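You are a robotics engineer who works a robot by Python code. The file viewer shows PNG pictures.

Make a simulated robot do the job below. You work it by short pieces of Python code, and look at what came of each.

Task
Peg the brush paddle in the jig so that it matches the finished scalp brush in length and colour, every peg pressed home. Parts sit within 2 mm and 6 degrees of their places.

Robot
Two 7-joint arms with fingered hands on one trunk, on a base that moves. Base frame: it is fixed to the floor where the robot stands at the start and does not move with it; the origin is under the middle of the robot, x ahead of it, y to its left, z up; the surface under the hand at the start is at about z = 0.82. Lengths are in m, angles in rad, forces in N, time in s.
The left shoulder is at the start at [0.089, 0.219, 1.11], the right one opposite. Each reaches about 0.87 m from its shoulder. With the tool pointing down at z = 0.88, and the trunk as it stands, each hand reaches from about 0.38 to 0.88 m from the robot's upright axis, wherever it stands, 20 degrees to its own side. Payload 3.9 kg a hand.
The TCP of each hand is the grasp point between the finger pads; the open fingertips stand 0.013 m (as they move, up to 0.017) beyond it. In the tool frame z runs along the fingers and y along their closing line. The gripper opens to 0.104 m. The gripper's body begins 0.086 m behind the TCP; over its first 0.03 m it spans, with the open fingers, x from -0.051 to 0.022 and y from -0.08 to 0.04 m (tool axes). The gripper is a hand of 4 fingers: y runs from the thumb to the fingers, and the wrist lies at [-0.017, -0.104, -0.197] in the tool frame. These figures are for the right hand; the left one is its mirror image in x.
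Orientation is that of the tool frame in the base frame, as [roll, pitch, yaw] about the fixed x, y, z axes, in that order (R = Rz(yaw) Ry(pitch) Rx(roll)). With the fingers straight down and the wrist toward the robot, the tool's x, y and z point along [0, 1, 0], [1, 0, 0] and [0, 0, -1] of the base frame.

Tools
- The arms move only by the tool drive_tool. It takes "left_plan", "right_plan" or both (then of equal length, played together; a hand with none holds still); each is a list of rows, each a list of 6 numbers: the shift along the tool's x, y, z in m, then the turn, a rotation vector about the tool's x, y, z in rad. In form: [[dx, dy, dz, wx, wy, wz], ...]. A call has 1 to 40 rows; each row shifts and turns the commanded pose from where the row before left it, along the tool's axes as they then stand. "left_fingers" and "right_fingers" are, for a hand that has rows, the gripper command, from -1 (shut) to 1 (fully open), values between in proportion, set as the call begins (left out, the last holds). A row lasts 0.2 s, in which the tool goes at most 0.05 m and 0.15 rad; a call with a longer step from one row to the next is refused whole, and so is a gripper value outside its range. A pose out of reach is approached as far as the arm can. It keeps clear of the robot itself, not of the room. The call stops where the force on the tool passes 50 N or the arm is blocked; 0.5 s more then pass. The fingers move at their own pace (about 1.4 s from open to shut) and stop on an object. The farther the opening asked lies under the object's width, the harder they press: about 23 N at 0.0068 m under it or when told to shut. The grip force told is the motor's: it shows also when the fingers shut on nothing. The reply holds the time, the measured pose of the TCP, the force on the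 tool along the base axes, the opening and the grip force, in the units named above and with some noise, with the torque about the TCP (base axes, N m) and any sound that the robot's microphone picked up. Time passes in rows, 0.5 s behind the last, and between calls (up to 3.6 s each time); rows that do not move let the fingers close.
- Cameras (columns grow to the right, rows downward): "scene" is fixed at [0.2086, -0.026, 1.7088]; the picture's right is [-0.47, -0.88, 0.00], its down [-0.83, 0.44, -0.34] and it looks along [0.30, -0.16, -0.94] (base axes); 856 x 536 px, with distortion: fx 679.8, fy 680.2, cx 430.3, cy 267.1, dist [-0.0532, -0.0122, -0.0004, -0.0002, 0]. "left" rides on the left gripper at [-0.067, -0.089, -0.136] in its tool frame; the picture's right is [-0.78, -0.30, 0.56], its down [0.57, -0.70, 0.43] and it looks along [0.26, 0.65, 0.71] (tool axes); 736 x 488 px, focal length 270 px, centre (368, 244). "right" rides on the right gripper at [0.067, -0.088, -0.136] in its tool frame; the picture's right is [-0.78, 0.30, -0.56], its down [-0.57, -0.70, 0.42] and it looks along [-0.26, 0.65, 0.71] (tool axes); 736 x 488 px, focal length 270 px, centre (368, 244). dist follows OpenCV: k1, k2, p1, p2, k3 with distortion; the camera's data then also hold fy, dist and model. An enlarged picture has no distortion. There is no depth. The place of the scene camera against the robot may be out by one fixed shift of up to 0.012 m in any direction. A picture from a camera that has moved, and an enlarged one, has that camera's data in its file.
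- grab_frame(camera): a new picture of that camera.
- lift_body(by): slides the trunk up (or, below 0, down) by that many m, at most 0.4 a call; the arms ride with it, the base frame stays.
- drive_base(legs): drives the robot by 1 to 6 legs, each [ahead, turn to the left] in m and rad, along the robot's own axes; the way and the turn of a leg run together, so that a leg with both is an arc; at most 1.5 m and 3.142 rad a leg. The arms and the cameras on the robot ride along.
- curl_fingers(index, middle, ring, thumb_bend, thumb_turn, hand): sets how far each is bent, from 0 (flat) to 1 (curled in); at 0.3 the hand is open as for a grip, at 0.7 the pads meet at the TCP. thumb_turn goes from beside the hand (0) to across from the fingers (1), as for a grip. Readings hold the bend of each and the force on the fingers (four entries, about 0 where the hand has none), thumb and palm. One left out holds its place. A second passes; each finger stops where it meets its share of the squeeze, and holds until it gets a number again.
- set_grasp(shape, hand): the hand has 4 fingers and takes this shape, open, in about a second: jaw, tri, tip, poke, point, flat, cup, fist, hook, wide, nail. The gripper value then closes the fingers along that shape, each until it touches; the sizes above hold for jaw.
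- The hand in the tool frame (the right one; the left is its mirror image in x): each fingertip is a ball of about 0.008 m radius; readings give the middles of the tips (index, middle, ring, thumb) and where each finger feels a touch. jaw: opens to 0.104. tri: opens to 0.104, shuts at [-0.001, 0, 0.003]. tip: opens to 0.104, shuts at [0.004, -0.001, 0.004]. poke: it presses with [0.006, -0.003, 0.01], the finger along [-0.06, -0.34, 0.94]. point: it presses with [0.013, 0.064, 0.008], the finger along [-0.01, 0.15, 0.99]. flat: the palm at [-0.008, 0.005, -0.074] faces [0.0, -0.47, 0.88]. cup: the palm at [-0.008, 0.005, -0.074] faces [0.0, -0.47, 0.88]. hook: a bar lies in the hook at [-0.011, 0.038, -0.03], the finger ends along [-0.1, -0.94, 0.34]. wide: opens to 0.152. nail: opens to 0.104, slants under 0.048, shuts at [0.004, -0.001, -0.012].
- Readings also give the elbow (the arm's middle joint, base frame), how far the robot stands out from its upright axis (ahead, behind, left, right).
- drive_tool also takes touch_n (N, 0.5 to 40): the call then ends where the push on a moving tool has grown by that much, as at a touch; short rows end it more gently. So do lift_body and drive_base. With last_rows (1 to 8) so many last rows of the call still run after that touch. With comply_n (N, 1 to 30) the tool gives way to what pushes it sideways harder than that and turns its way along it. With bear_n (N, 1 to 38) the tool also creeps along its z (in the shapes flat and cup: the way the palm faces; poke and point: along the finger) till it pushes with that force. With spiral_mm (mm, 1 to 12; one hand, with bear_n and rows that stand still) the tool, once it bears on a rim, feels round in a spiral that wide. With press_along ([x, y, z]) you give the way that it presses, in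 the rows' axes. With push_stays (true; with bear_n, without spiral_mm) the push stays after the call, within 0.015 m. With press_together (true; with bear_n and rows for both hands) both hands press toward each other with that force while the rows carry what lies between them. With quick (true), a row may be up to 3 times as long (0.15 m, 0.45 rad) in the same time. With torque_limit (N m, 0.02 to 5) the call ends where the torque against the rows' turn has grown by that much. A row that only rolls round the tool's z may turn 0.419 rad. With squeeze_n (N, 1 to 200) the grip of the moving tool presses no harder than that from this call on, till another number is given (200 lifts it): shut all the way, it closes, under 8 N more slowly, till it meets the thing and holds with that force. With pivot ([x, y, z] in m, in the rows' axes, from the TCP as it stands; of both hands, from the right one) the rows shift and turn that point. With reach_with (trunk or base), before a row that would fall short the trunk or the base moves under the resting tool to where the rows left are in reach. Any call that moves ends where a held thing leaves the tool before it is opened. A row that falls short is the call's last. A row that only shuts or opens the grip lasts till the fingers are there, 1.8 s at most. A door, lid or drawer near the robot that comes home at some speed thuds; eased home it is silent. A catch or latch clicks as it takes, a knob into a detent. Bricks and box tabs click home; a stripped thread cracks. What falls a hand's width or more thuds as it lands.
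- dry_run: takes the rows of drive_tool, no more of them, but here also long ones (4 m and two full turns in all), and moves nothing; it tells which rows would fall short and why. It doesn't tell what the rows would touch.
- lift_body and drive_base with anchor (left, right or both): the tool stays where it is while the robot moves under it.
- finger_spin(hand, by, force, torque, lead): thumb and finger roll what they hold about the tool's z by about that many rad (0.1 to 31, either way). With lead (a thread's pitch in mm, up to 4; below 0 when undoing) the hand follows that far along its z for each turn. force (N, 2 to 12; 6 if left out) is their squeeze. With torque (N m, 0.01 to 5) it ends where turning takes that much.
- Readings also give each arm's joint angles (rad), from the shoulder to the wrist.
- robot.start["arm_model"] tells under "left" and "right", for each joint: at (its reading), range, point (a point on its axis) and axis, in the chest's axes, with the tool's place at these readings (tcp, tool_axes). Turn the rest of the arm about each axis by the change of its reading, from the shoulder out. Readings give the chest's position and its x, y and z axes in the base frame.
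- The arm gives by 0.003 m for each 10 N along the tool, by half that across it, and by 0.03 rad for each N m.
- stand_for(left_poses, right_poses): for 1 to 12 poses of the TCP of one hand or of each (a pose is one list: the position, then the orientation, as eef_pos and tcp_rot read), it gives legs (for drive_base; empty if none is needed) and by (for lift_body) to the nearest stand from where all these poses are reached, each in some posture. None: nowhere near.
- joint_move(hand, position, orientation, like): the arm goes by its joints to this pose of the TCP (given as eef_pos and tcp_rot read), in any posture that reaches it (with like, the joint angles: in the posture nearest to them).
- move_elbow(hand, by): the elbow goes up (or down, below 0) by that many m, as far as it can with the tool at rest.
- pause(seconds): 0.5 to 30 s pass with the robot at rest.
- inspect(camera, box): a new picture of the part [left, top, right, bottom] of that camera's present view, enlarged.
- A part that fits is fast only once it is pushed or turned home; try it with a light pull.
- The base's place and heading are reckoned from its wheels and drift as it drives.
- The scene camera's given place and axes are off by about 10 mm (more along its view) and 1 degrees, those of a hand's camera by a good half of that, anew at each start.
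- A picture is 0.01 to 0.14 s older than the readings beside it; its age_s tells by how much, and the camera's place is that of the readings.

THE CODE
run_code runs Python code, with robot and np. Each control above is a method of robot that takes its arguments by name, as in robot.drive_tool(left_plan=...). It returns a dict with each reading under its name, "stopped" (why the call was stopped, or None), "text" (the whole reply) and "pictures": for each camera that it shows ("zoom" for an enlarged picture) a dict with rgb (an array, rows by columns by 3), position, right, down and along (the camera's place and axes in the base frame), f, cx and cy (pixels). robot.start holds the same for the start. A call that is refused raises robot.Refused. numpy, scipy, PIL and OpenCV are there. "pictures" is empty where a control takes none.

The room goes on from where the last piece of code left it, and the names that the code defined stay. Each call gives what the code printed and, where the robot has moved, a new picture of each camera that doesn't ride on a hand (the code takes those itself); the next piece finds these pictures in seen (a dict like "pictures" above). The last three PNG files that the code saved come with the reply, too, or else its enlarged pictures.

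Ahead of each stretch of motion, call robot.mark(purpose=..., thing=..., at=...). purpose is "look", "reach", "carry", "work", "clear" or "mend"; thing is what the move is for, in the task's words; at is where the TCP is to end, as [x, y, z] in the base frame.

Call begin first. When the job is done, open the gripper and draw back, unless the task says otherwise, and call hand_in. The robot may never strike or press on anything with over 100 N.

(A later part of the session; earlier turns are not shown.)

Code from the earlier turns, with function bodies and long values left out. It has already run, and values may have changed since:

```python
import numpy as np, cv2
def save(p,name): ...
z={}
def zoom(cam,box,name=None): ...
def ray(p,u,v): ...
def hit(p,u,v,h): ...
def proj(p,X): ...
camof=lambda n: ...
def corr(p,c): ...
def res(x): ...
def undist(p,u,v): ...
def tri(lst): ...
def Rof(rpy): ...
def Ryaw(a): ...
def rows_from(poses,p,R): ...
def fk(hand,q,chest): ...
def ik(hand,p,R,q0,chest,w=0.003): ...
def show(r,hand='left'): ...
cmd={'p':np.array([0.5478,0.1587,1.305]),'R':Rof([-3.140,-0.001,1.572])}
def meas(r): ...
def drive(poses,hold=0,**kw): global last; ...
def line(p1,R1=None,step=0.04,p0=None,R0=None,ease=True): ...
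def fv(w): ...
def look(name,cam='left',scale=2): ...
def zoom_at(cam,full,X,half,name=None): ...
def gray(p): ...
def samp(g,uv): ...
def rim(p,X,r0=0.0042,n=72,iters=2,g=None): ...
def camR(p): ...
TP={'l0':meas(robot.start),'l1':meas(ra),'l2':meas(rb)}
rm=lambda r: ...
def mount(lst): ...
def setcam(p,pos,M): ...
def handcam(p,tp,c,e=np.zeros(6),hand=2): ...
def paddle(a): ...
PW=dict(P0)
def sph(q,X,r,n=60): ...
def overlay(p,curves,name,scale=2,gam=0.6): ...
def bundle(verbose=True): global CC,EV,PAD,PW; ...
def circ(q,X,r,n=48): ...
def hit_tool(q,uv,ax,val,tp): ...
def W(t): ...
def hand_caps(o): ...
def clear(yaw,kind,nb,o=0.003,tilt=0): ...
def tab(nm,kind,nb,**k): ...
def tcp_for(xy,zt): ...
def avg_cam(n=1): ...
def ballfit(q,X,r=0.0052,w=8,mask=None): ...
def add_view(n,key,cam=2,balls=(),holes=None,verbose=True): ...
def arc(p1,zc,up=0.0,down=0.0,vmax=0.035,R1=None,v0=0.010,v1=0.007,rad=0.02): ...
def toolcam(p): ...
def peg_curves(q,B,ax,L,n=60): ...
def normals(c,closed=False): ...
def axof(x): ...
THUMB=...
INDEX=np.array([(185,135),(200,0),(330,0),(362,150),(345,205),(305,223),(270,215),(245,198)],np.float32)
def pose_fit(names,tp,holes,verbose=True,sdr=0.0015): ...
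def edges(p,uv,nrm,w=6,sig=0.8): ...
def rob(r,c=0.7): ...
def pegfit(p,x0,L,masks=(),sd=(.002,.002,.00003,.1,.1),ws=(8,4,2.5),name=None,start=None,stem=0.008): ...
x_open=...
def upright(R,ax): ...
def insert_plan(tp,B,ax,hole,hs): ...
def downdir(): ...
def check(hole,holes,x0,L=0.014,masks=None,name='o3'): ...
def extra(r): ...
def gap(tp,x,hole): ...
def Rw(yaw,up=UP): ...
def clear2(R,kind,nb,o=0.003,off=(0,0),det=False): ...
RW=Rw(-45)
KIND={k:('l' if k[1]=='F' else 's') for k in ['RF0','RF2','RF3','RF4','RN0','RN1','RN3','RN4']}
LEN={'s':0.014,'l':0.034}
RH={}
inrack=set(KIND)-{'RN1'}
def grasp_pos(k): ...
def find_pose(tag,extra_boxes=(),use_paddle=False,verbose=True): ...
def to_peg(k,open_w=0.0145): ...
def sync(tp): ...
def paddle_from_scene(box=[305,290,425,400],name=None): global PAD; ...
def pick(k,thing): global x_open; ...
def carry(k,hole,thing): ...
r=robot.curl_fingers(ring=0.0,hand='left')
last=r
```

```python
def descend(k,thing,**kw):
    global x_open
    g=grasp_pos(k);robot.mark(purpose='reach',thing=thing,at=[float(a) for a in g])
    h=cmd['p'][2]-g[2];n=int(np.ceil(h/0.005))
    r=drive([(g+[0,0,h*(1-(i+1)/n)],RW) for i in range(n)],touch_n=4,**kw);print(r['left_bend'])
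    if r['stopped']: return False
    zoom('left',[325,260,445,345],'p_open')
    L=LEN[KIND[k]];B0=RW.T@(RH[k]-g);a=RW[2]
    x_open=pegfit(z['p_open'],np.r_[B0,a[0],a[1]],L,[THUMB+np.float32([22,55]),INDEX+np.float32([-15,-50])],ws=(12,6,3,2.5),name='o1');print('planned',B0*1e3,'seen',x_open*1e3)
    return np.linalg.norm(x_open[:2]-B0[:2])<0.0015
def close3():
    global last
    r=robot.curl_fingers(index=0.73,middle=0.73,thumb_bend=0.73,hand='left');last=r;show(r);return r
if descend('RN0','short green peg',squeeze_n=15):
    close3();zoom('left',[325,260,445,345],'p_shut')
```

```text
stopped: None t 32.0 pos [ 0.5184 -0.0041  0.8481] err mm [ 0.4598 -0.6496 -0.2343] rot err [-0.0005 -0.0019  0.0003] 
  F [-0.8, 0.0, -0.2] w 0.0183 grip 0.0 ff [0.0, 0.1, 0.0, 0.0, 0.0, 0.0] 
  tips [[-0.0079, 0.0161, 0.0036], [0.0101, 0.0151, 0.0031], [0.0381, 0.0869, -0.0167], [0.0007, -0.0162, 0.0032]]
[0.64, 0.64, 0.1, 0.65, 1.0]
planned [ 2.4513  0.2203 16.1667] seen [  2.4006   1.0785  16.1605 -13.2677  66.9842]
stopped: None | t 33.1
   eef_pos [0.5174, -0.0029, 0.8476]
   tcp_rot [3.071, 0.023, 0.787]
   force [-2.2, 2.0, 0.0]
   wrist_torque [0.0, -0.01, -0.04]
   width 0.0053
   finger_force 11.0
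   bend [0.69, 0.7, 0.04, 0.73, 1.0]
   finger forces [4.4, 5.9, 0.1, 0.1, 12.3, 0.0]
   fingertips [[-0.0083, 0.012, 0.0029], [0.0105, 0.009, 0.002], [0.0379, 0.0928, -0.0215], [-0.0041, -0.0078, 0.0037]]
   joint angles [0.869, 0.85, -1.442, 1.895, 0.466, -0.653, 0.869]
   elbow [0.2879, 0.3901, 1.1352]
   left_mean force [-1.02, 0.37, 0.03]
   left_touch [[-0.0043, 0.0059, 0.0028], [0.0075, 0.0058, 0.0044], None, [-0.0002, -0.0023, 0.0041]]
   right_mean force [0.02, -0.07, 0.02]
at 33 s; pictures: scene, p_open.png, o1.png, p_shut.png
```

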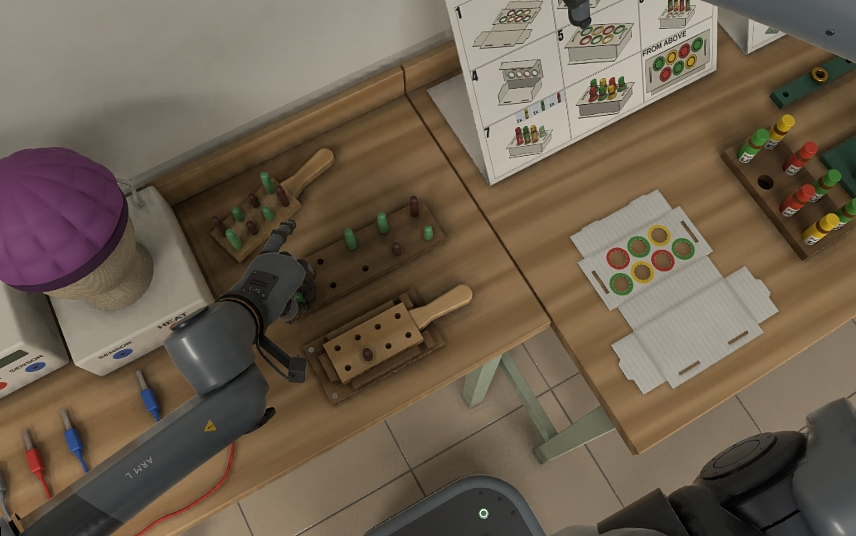

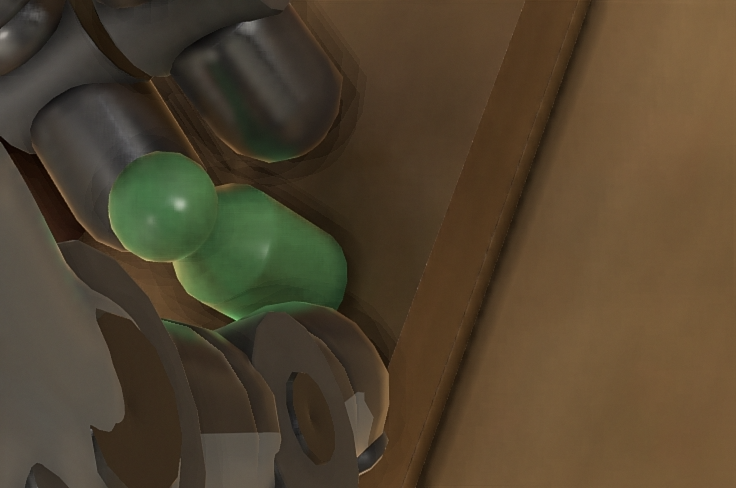

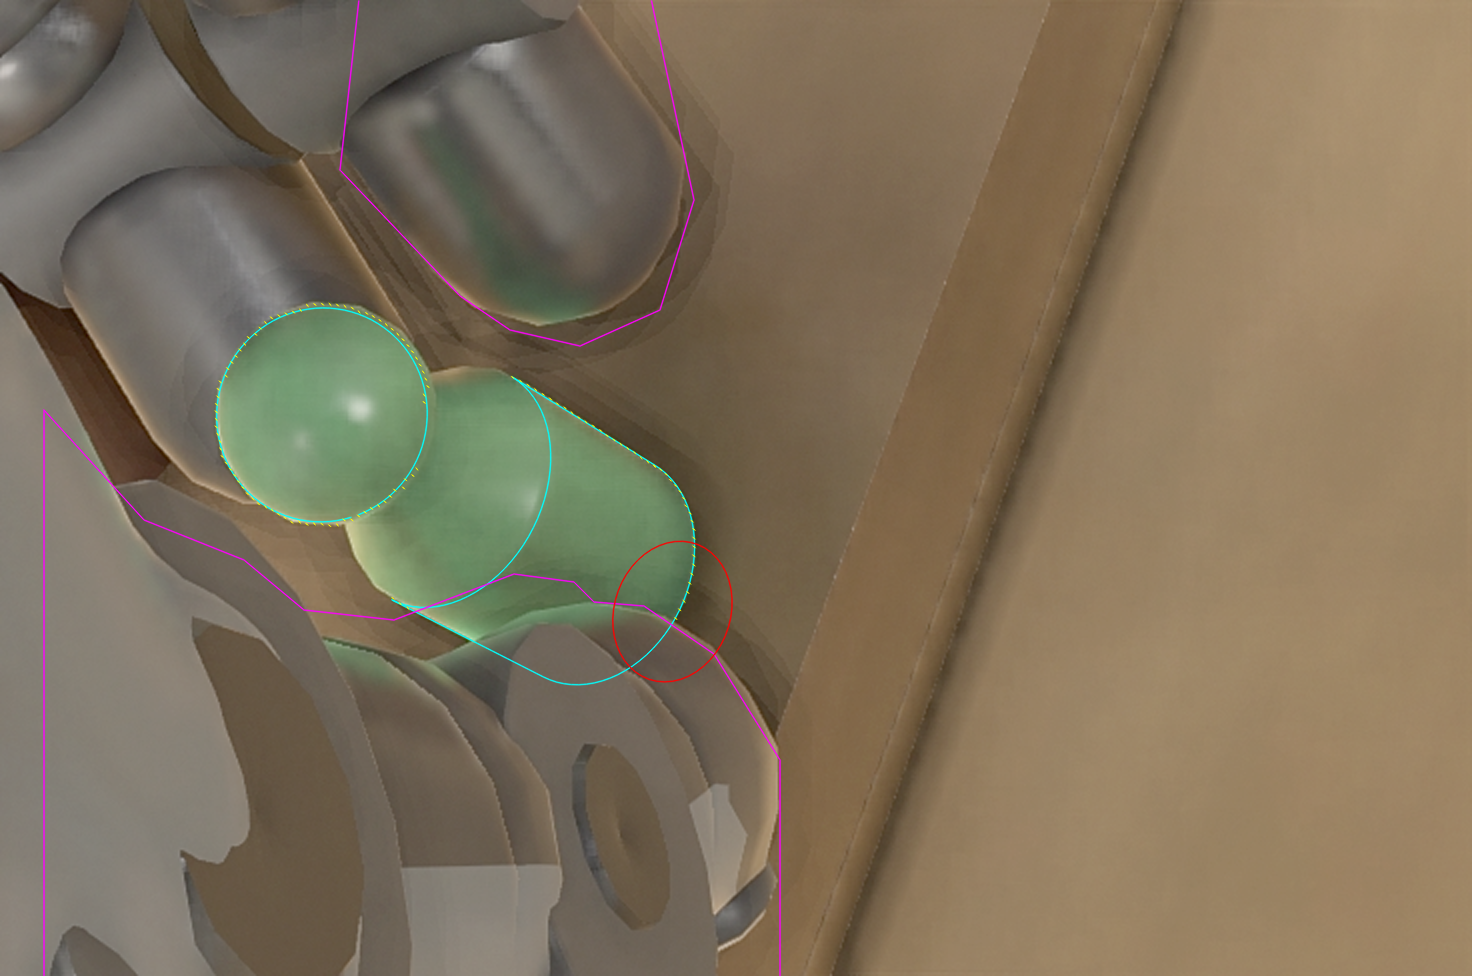

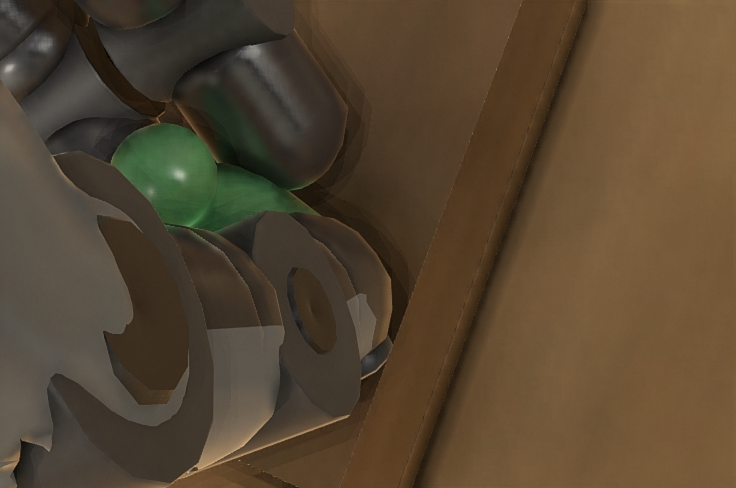

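```python
robot.mark(purpose='mend',thing='short green peg',at=[float(a) for a in cmd['p']])
r=robot.curl_fingers(thumb_bend=0.685,hand='left');last=r;show(r)
zoom('left',[325,260,445,345],'p_shut')
x=pegfit(z['p_shut'],x_open,0.014,[THUMB,INDEX],ws=(16,8,4,2.5),name='o1');print(x*1e3)
```

```text
stopped: None | t 34.4
   eef_pos [0.5166, -0.0024, 0.8468]
   tcp_rot [3.072, 0.023, 0.788]
   force [-5.0, 3.2, 0.4]
   wrist_torque [0.04, 0.09, 0.06]
   width 0.0133
   finger_force 3.5
   bend [0.68, 0.73, 0.0, 0.68, 0.99]
   finger forces [0.2, 0.4, 0.0, 0.1, 5.3, 0.1]
   fingertips [[-0.0083, 0.012, 0.0029], [0.0118, 0.002, -0.0001], [0.0391, 0.0965, -0.024], [-0.0036, -0.0162, 0.0039]]
   joint angles [0.869, 0.85, -1.442, 1.897, 0.464, -0.654, 0.869]
   elbow [0.2879, 0.3901, 1.1352]
   left_mean force [-0.9, 0.64, 0.34]
   left_touch [None, [0.0037, -0.0002, 0.001], None, [0.002, -0.0184, 0.0137]]
   right_mean force [0.08, -0.11, 0.14]
[  3.0116   3.5223  16.1603  55.9864 -54.3332]
at 35 s; pictures: scene, p_shut.png, o1.png
```

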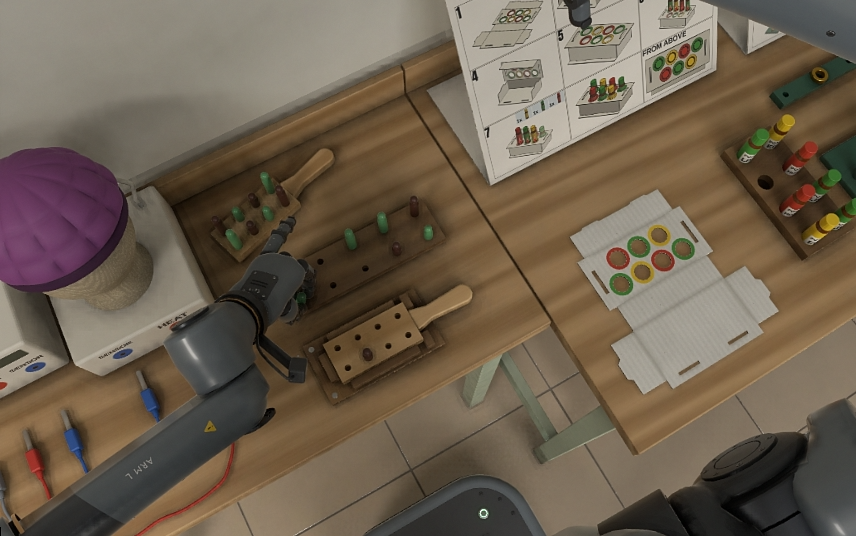

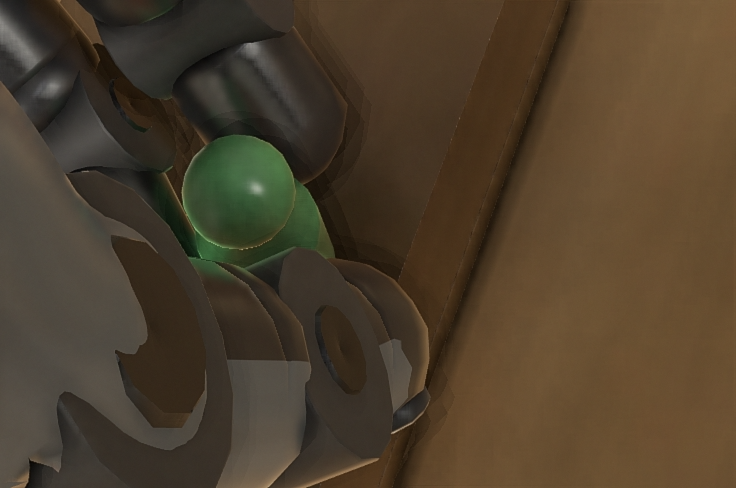

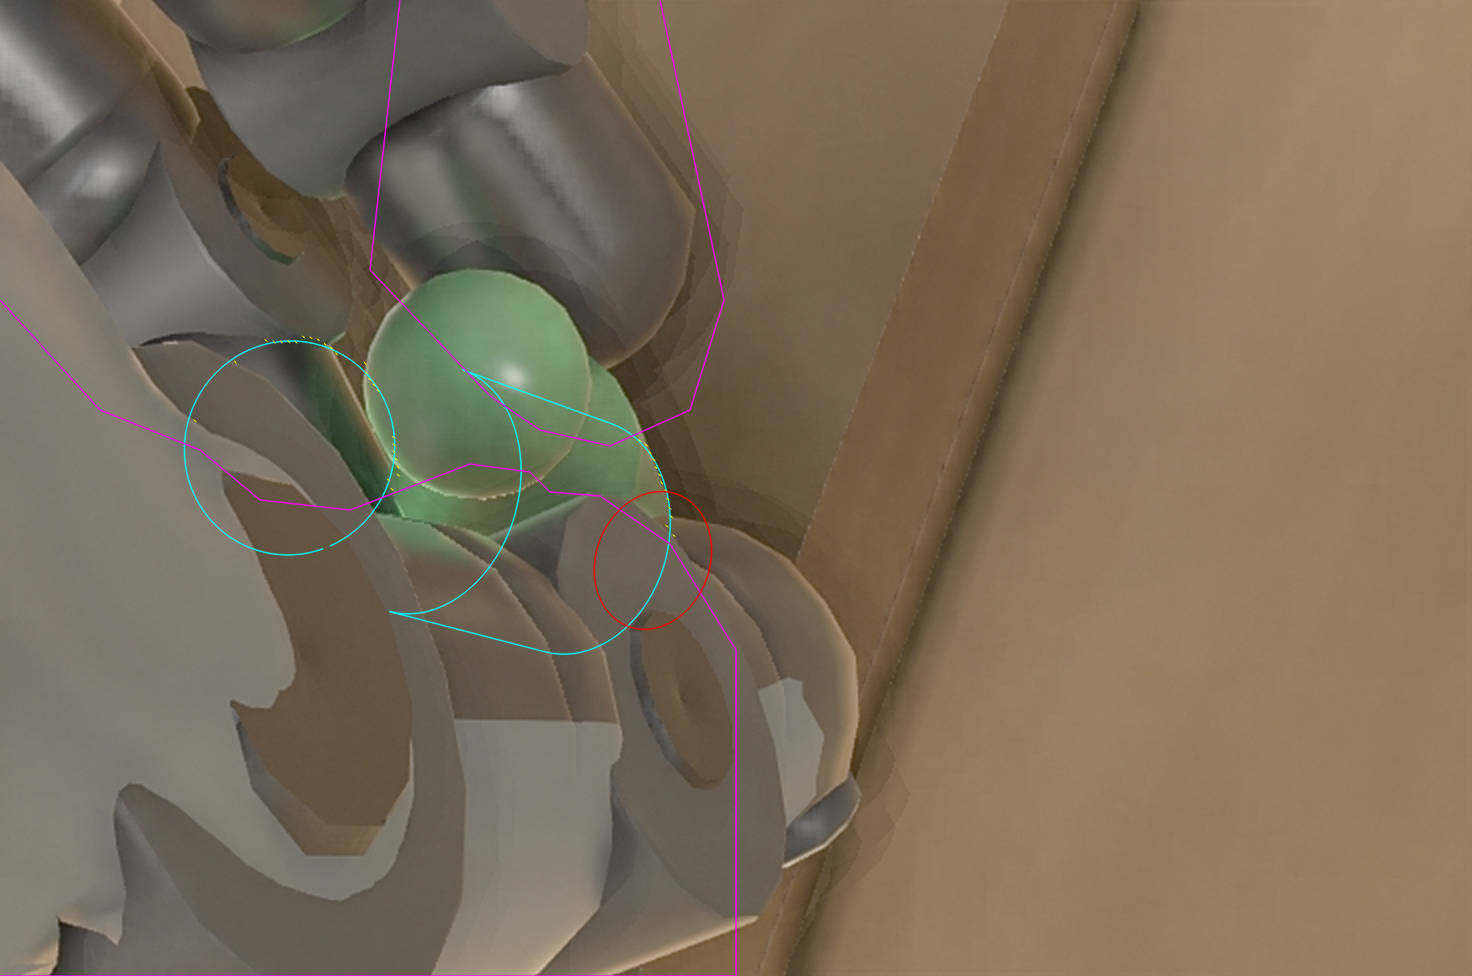

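```python
zoom('scene',[262,255,342,325],'k_s');zoom('right',[10,225,100,305],'k_r');zoom('left',[320,255,440,345],'k_l')
tp=find_pose('k');print(tp[0],cmd['p'])
```

```text
used ['RF4', 'RF3', 'RN4', 'RF2', 'RN3', 'RN1', 'RN2'] e [ 0.33  0.21  1.42 -0.79 -1.2  -0.5 ] rms 0.86
[ 0.5169 -0.0022  0.8482] [ 0.5179 -0.0035  0.8483]
at 35 s; pictures: k_s.png, k_r.png, k_l.png
```

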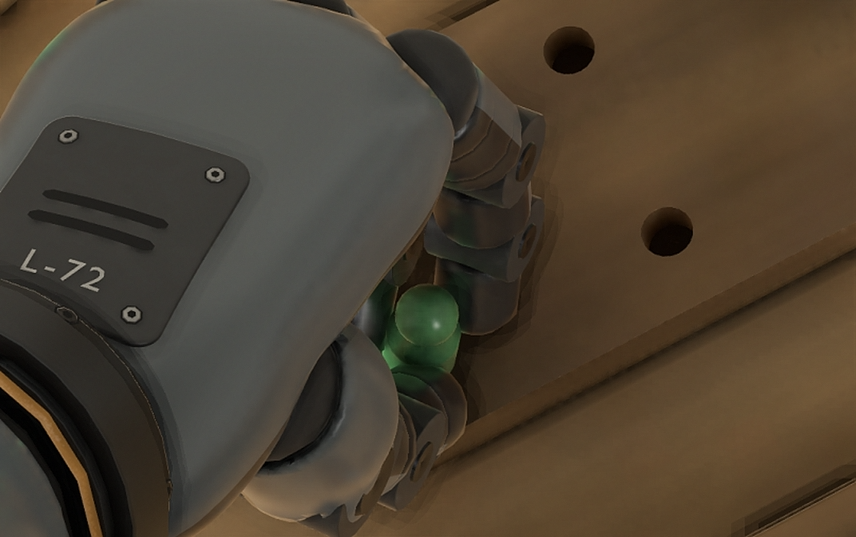

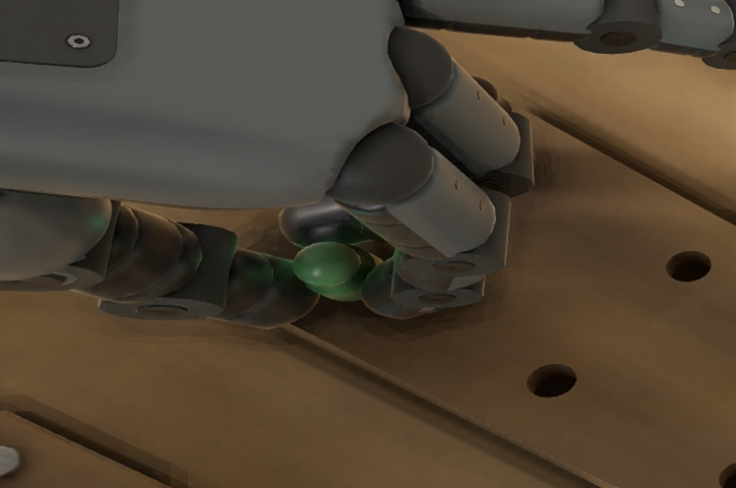

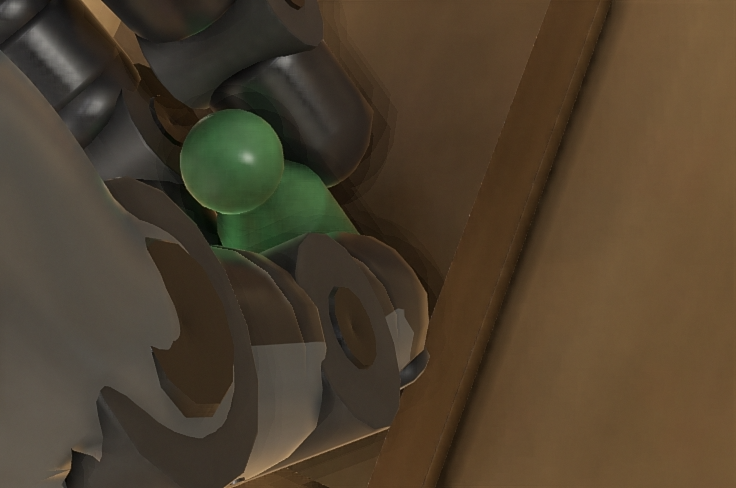

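```python
qs=corr(z['k_s'],CC[0]);qr=handcam(z['k_r'],TP['r1'],CC[1],EV['r1'],1);ql=handcam(z['k_l'],tp,CC[2])
for nm,q in [('s',qs),('r',qr)]:
    for k in ['RF1','RN1']:
        f=rim(q,RH[k],0.0045);print(nm,k,None if f is None else ((f[4]-RH[k])*1e3).round(2))
ob=[(qs,(428,315)),(qr,(327,264)),(ql,(232,161))]
X=tri(ob);print('ball rel. hole',(X-RH['RN0'])*1e3,[proj(q,X)-uv for q,uv in ob])
print('ball in tool',tp[1].T@(X-tp[0])*1e3,'hole in tool',tp[1].T@(RH['RN0']-tp[0])*1e3)
r=robot.pause(seconds=0.5);last=r;show(r)
zoom('left',[320,255,440,345],'k_l2')
```

```text
s RF1 [0.07 0.07 0.  ]
s RN1 [0.03 0.03 0.  ]
r RF1 [ 0.48 -0.74  0.  ]
r RN1 [ 0.54 -0.8   0.  ]
ball rel. hole [-3.2921 -6.1931 26.914 ] [array([-0.0721,  0.3515]), array([ 0.1765, -1.0167]), array([ 1.6148, -1.3351])]
ball in tool [ -5.0069   5.7467 -10.3797] hole in tool [ 2.314   1.8164 16.163 ]
stopped: None | t 35.1
   eef_pos [0.5184, -0.0036, 0.8479]
   tcp_rot [3.07, 0.021, 0.786]
   force [0.3, 0.3, -0.2]
   wrist_torque [-0.01, 0.01, -0.02]
   width 0.0132
   finger_force 0.3
   bend [0.68, 0.73, 0.0, 0.66, 1.0]
   finger forces [0.5, 0.3, 0.0, 0.0, 0.0, 0.0]
   fingertips [[-0.0083, 0.012, 0.0029], [0.0116, 0.0019, -0.0019], [0.0391, 0.0965, -0.024], [-0.0028, -0.0159, 0.003]]
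   joint angles [0.871, 0.848, -1.44, 1.895, 0.464, -0.653, 0.869]
   elbow [0.2922, 0.3907, 1.1371]
   left_mean force [-1.08, 0.6, 0.85]
   left_touch [[-0.0041, 0.0062, 0.0022], [0.0041, 0.0005, -0.0005], None, None]
   right_mean force [-0.28, -0.11, 0.09]
at 35 s; pictures: scene, k_l2.png
```

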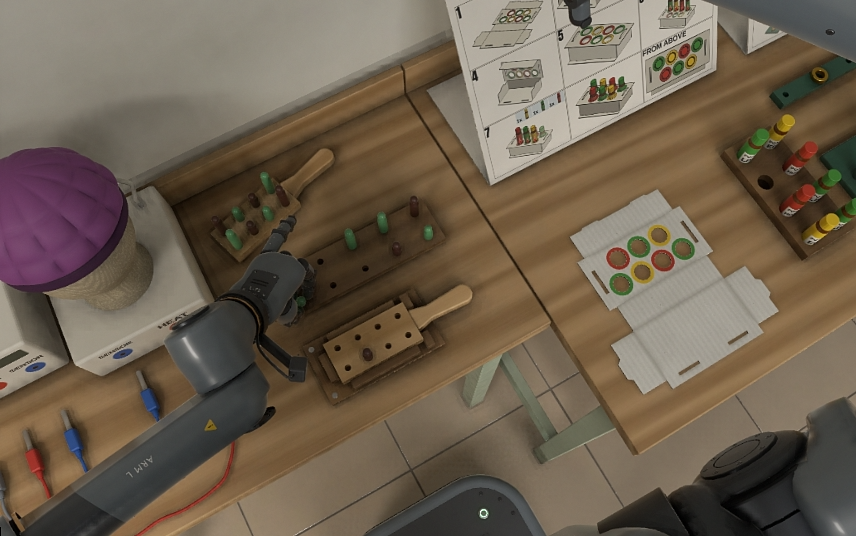

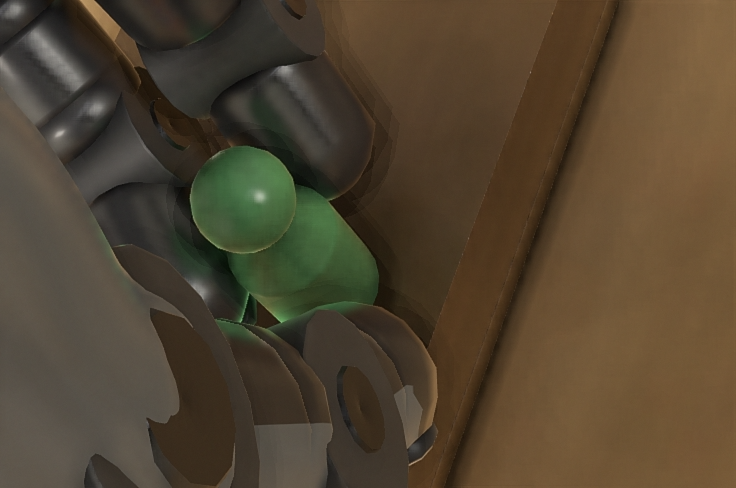

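```python
r=robot.curl_fingers(index=0.645,middle=0.645,thumb_bend=0.655,hand='left');last=r;show(r)
zoom('left',[325,260,445,345],'p_open');zoom('scene',[262,255,342,325],'k_s')
```

```text
stopped: None | t 36.5
   eef_pos [0.518, -0.0035, 0.848]
   tcp_rot [3.07, 0.021, 0.786]
   force [0.0, 0.2, -0.9]
   wrist_torque [0.0, 0.01, 0.02]
   width 0.0178
   finger_force 0.0
   bend [0.64, 0.64, 0.0, 0.66, 1.0]
   finger forces [0.0, 0.1, 0.0, 0.0, 0.0, 0.0]
   fingertips [[-0.0078, 0.016, 0.0043], [0.0111, 0.0147, 0.0047], [0.0391, 0.0965, -0.024], [-0.0015, -0.0159, 0.0031]]
   joint angles [0.869, 0.848, -1.44, 1.895, 0.464, -0.653, 0.869]
   elbow [0.2879, 0.392, 1.1318]
   left_mean force [-0.17, 0.08, 0.01]
   right_mean force [-0.09, 0.14, 0.02]
at 37 s; pictures: scene, p_open.png, k_s.png
```

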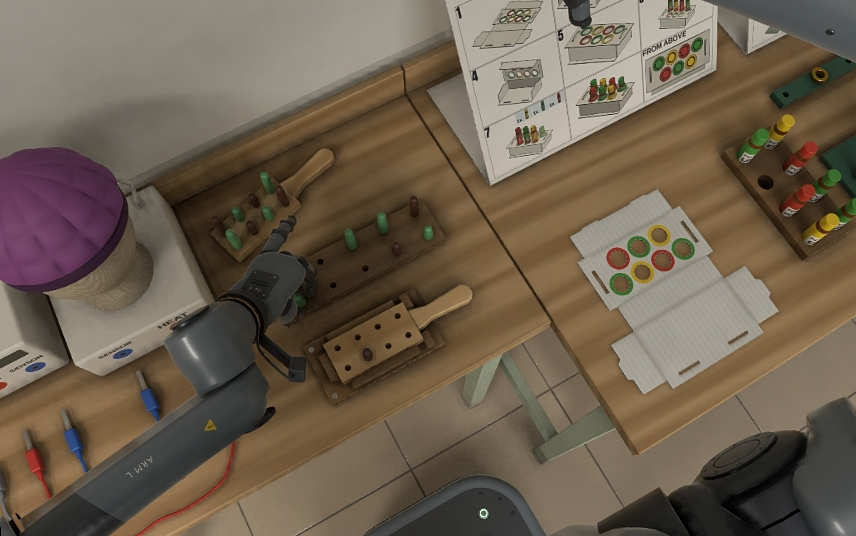

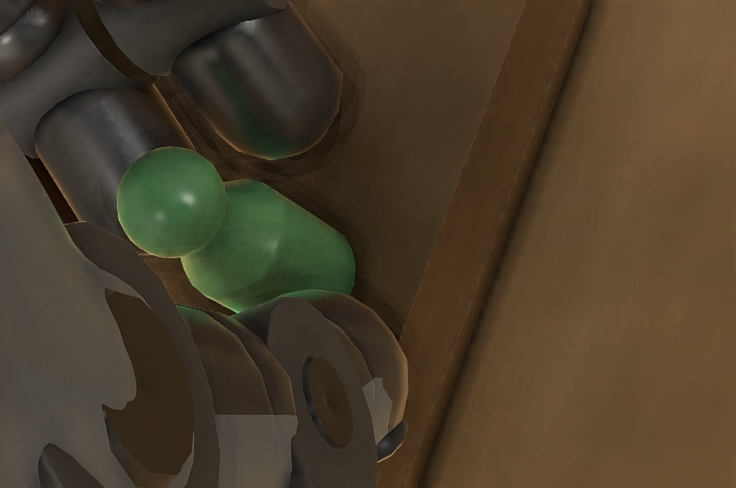

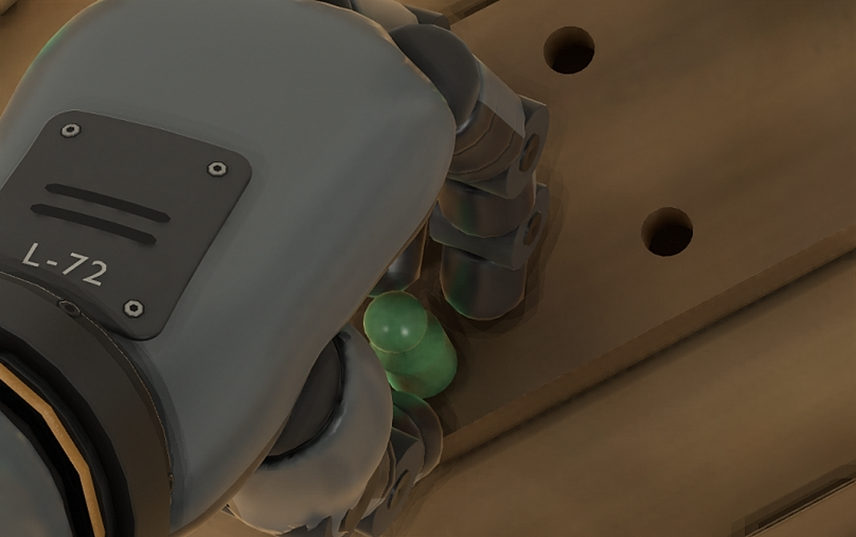

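```python
a=RW[2];B0=RW.T@(RH['RN0']-grasp_pos('RN0'))
x_open=pegfit(z['p_open'],np.r_[B0,a[0],a[1]],0.014,[THUMB+np.float32([35,50]),INDEX+np.float32([-15,-50])],ws=(12,6,3,2.5));print(x_open*1e3)
robot.mark(purpose='reach',thing='short green peg',at=[float(a) for a in cmd['p']])
r=robot.curl_fingers(index=0.705,middle=0.70,thumb_bend=0.70,hand='left');last=r;show(r)
zoom('left',[325,260,445,345],'p_shut');zoom('scene',[262,255,342,325],'k_s')
x=pegfit(z['p_shut'],x_open,0.014,[THUMB+np.float32([15,0]),INDEX],ws=(16,8,4,2.5),name='o1');print(x*1e3)
```

```text
[  1.3637   0.9172  16.1605 -17.941   76.8314]
stopped: None | t 37.6
   eef_pos [0.5183, -0.0034, 0.8483]
   tcp_rot [3.069, 0.021, 0.787]
   force [0.8, -0.7, 0.9]
   wrist_torque [-0.01, 0.01, -0.01]
   width 0.0049
   finger_force 6.8
   bend [0.64, 0.68, 0.0, 0.7, 0.99]
   finger forces [2.4, 5.0, 0.0, 0.0, 6.1, 0.1]
   fingertips [[-0.008, 0.0112, 0.0065], [0.0106, 0.0092, 0.005], [0.0391, 0.0965, -0.024], [-0.0048, -0.0081, 0.0031]]
   joint angles [0.869, 0.85, -1.44, 1.895, 0.464, -0.653, 0.869]
   elbow [0.2879, 0.392, 1.1318]
   left_mean force [0.09, -0.18, 0.22]
   left_touch [[-0.0036, 0.007, 0.0055], [0.0063, 0.0061, 0.0044], None, [-0.003, -0.0028, 0.0039]]
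   right_mean force [-0.06, 0.15, 0.18]
[  1.6396  -1.7124  16.1589  10.2693 345.7498]
at 38 s; pictures: scene, p_shut.png, k_s.png, o1.png
```

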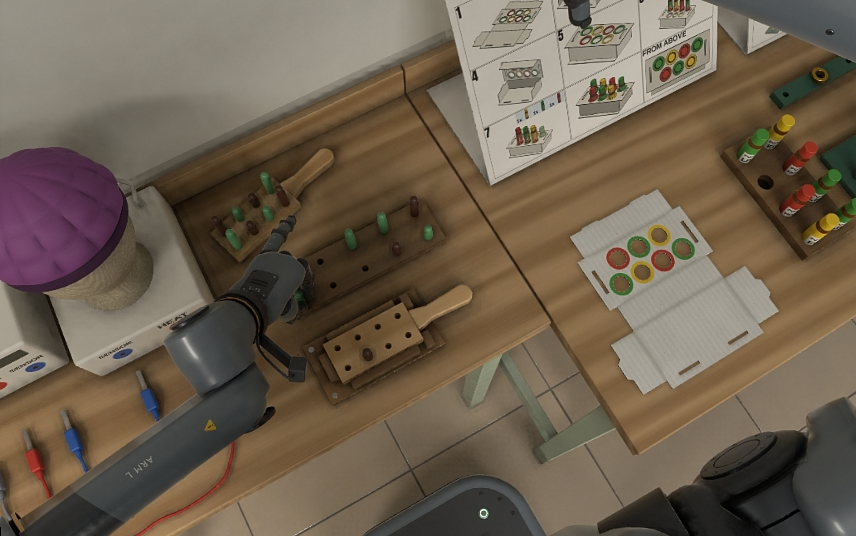

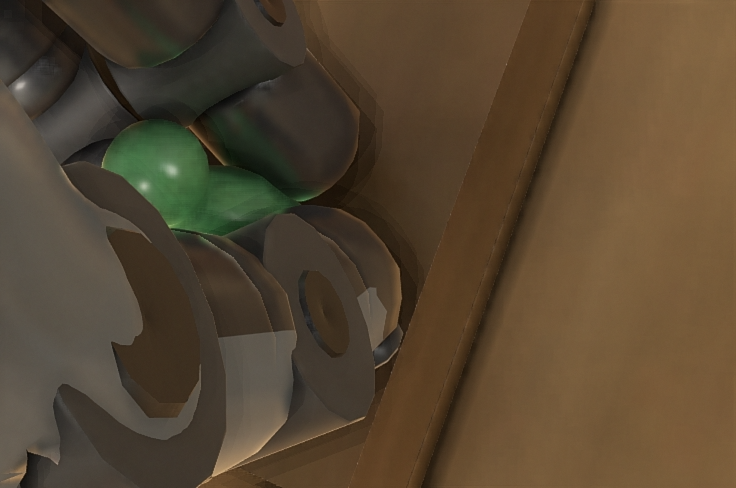

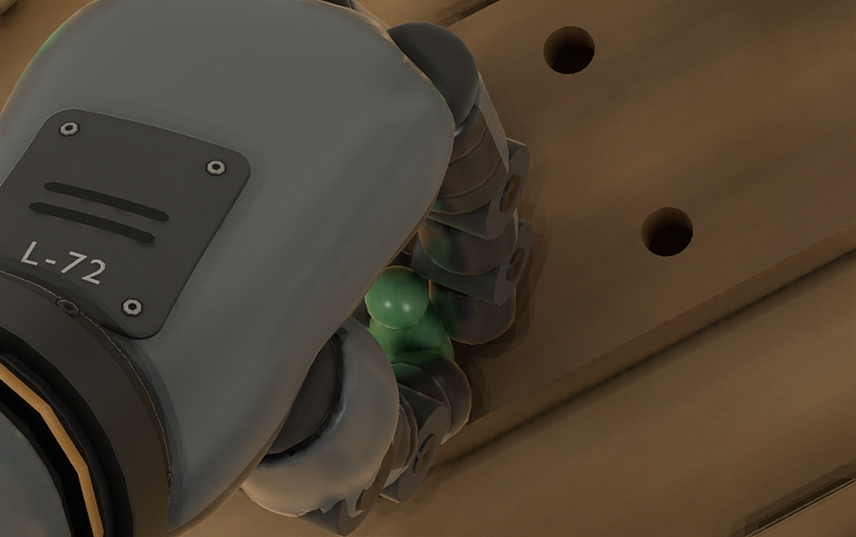

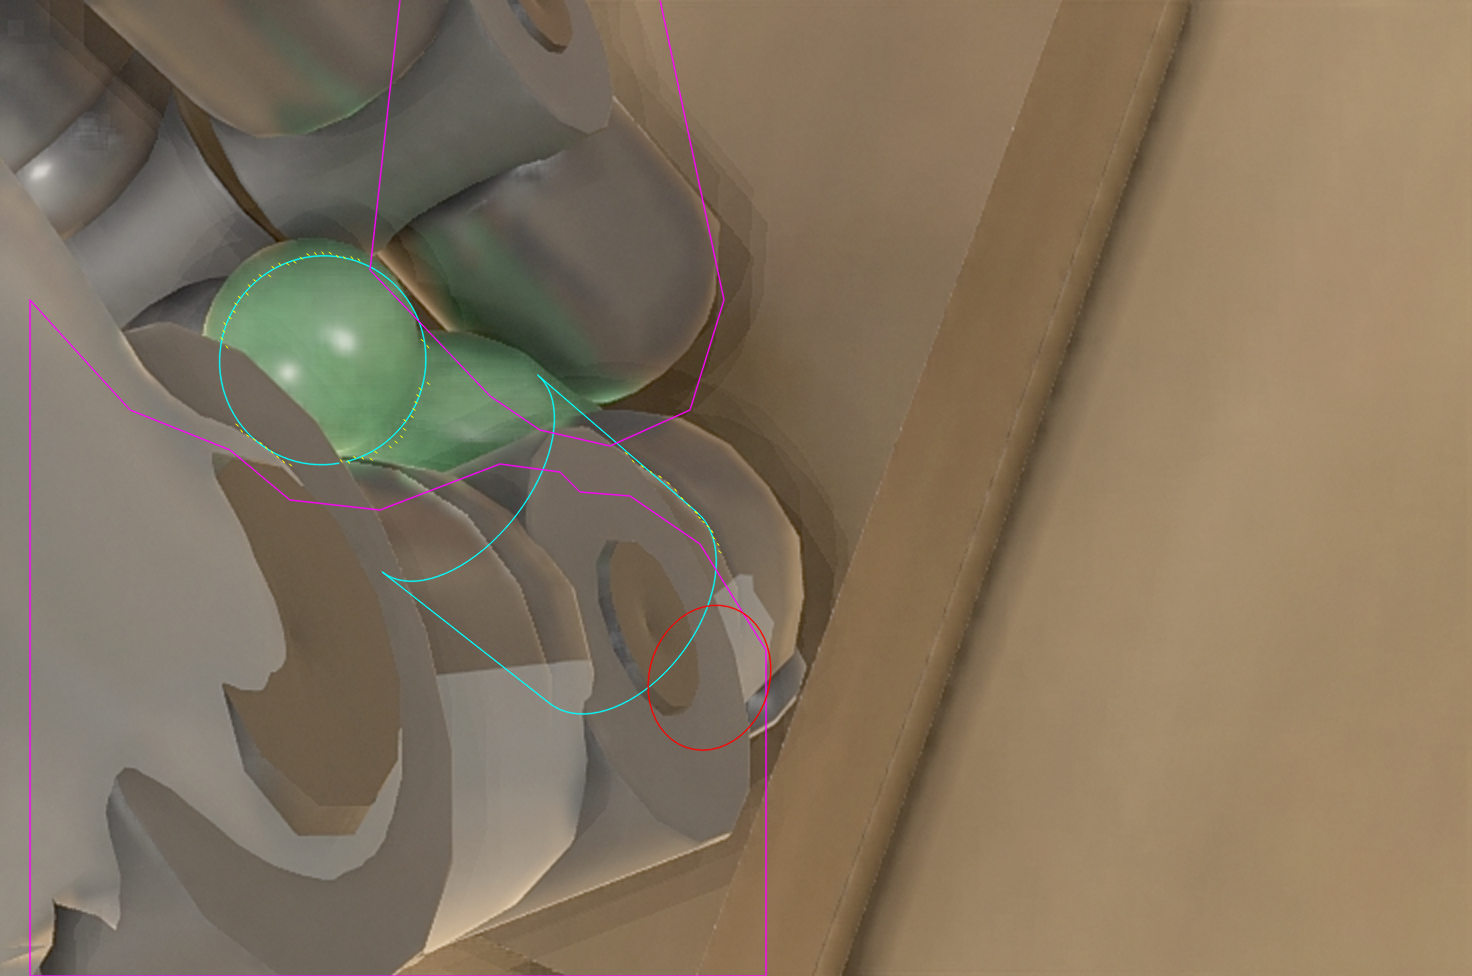

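```python
robot.mark(purpose='carry',thing='short green peg',at=[float(a) for a in PW['HF1']+[0,0,0.015]])
r=drive(line(cmd['p']+[-0.0,0,0.046],RW,step=0.022));print(r.get('left_touch'),r['left_bend']);extra(r)
inrack.discard('RN0');PW['RN0']=RH['RN0'].copy()
tp=find_pose('m')
zoom('left',[325,260,445,345],'m_l');zoom('scene',[250,250,330,320],'m_s');zoom('right',[0,220,90,300],'m_r')
```

```text
stopped: None t 38.8 pos [ 0.5181 -0.0038  0.8937] err mm [ 0.1598 -0.3496 -0.6343] rot err [-0.0027 -0.0012  0.0024] 
  F [-1.1, 0.6, -0.6] w 0.005 grip 7.7 ff [2.4, 5.7, 0.1, 0.1, 7.0, 0.1] 
  tips [[-0.008, 0.0112, 0.0065], [0.0113, 0.008, 0.0035], [0.0391, 0.0965, -0.024], [-0.0061, -0.0081, 0.0027]]
[[-0.004, 0.0072, 0.0051], [0.0058, 0.0044, 0.0048], None, [-0.003, -0.0029, 0.0031]] [0.64, 0.7, 0.0, 0.7, 0.98]
{'left_touch': [[-0.004, 0.0072, 0.0051], [0.0058, 0.0044, 0.0048], None, [-0.003, -0.0029, 0.0031]], "left joints allow a turn about the tool's z of": [0.524, -1.745]} | ['stands out: [0.626, 0.235, 0.467, 0.532]', 'chest position: [0.0009, -0.0007, 1.2477]', 'chest axes: [[1.0, 0.0, -0.0001], [0.0, 1.0, 0.0001], [0.0001, -0.0001, 1.0]]']
used ['RF4', 'RF3', 'RN4', 'RF2', 'RN3', 'RF1', 'RN0', 'RN1', 'RN2'] e [ 0.2   1.03 -0.26  0.31  0.49  0.03] rms 0.62
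at 39 s; pictures: scene, m_l.png, m_s.png, m_r.png
```

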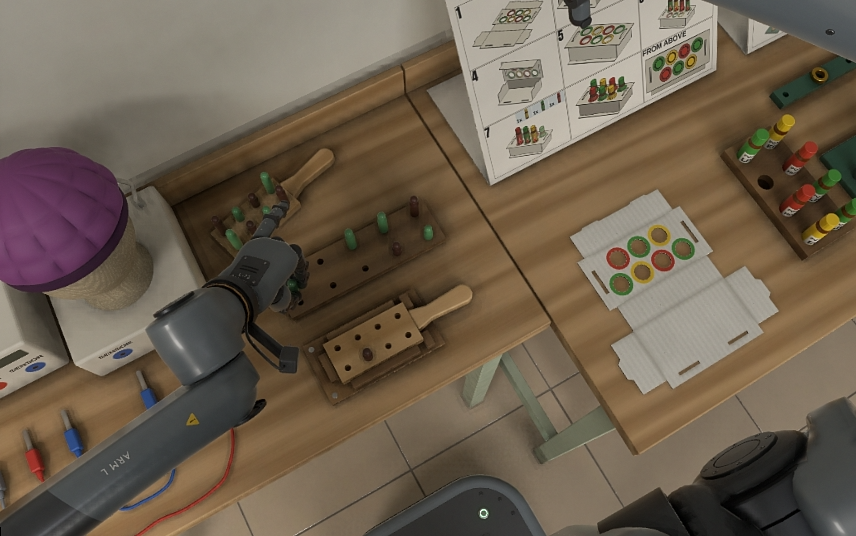

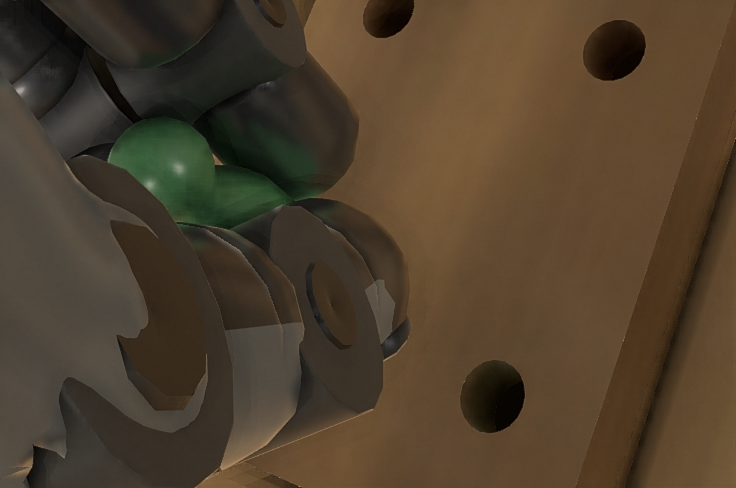

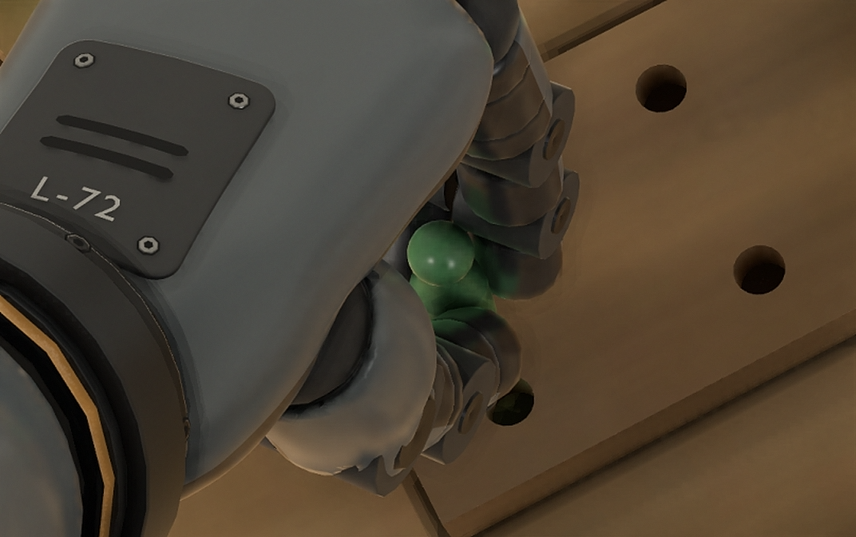

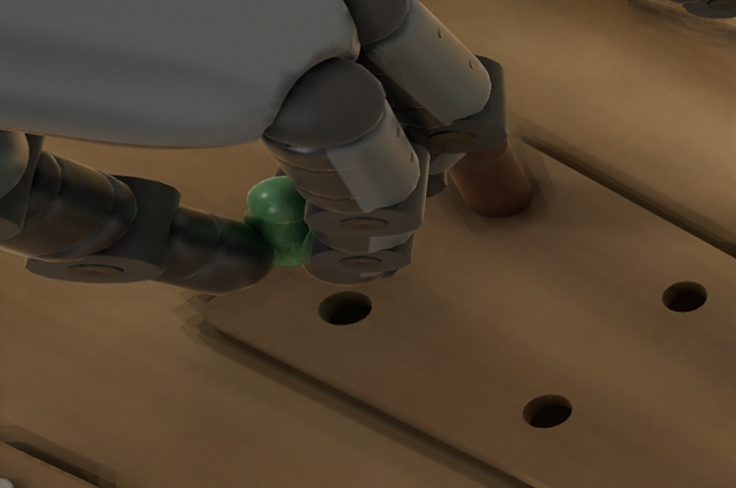

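```python
def localize(q,holes):
    d=[]
    for k in holes:
        f=rim(q,RH[k],0.0045)
        if f is not None and f[2]<0.06 and f[3]>60: d.append(f[4]-RH[k])
    d=np.mean(d,0);print('shift',d*1e3);q=dict(q);q['position']=q['position']-d;return q
qs=localize(corr(z['m_s'],CC[0]),['RF1','RN1']);qr=localize(handcam(z['m_r'],TP['r1'],CC[1],EV['r1'],1),['RN0','RN1','RF1']);ql=localize(handcam(z['m_l'],tp,CC[2]),['RN0','RN1'])
Xb=tri([(qs,(441,253)),(qr,(279,200)),(ql,(162,171))]);print('ball',tp[1].T@(Xb-tp[0])*1e3)
Gc=tp[0]+tp[1]@np.array([0.0007,0.0024,0.004]);axw=(Xb-Gc)/np.linalg.norm(Xb-Gc);Bw=Xb-axw*0.0248
print('axis in tool',tp[1].T@axw,'base',tp[1].T@(Bw-tp[0])*1e3)
def crop_ov(p,q,Bw,axw,c,name,half=80,sc=5,L=0.014):
    cs=peg_curves(q,Bw,axw,L);o=np.array(c)-half
    sub={'rgb':p['rgb'][o[1]:o[1]+2*half,o[0]:o[0]+2*half]}
    overlay(sub,[(v-o,(255,0,0)) for v in cs.values()],name,scale=sc,gam=0.5)
crop_ov(z['m_s'],qs,Bw,axw,(455,280),'o1');crop_ov(z['m_r'],qr,Bw,axw,(280,220),'o2');crop_ov(z['m_l'],ql,Bw,axw,(215,190),'o3',half=120,sc=4)
```

```text
shift [0.0567 0.0572 0.    ]
shift [-0.0076 -0.1542  0.    ]
shift [-0.0092 -0.0033  0.    ]
ball [ 0.2237  5.6795 -9.8985]
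axis in tool [-0.0333  0.2295 -0.9727] base [ 1.0504 -0.0128 14.2253]
at 39 s; pictures: o1.png, o2.png, o3.png
```

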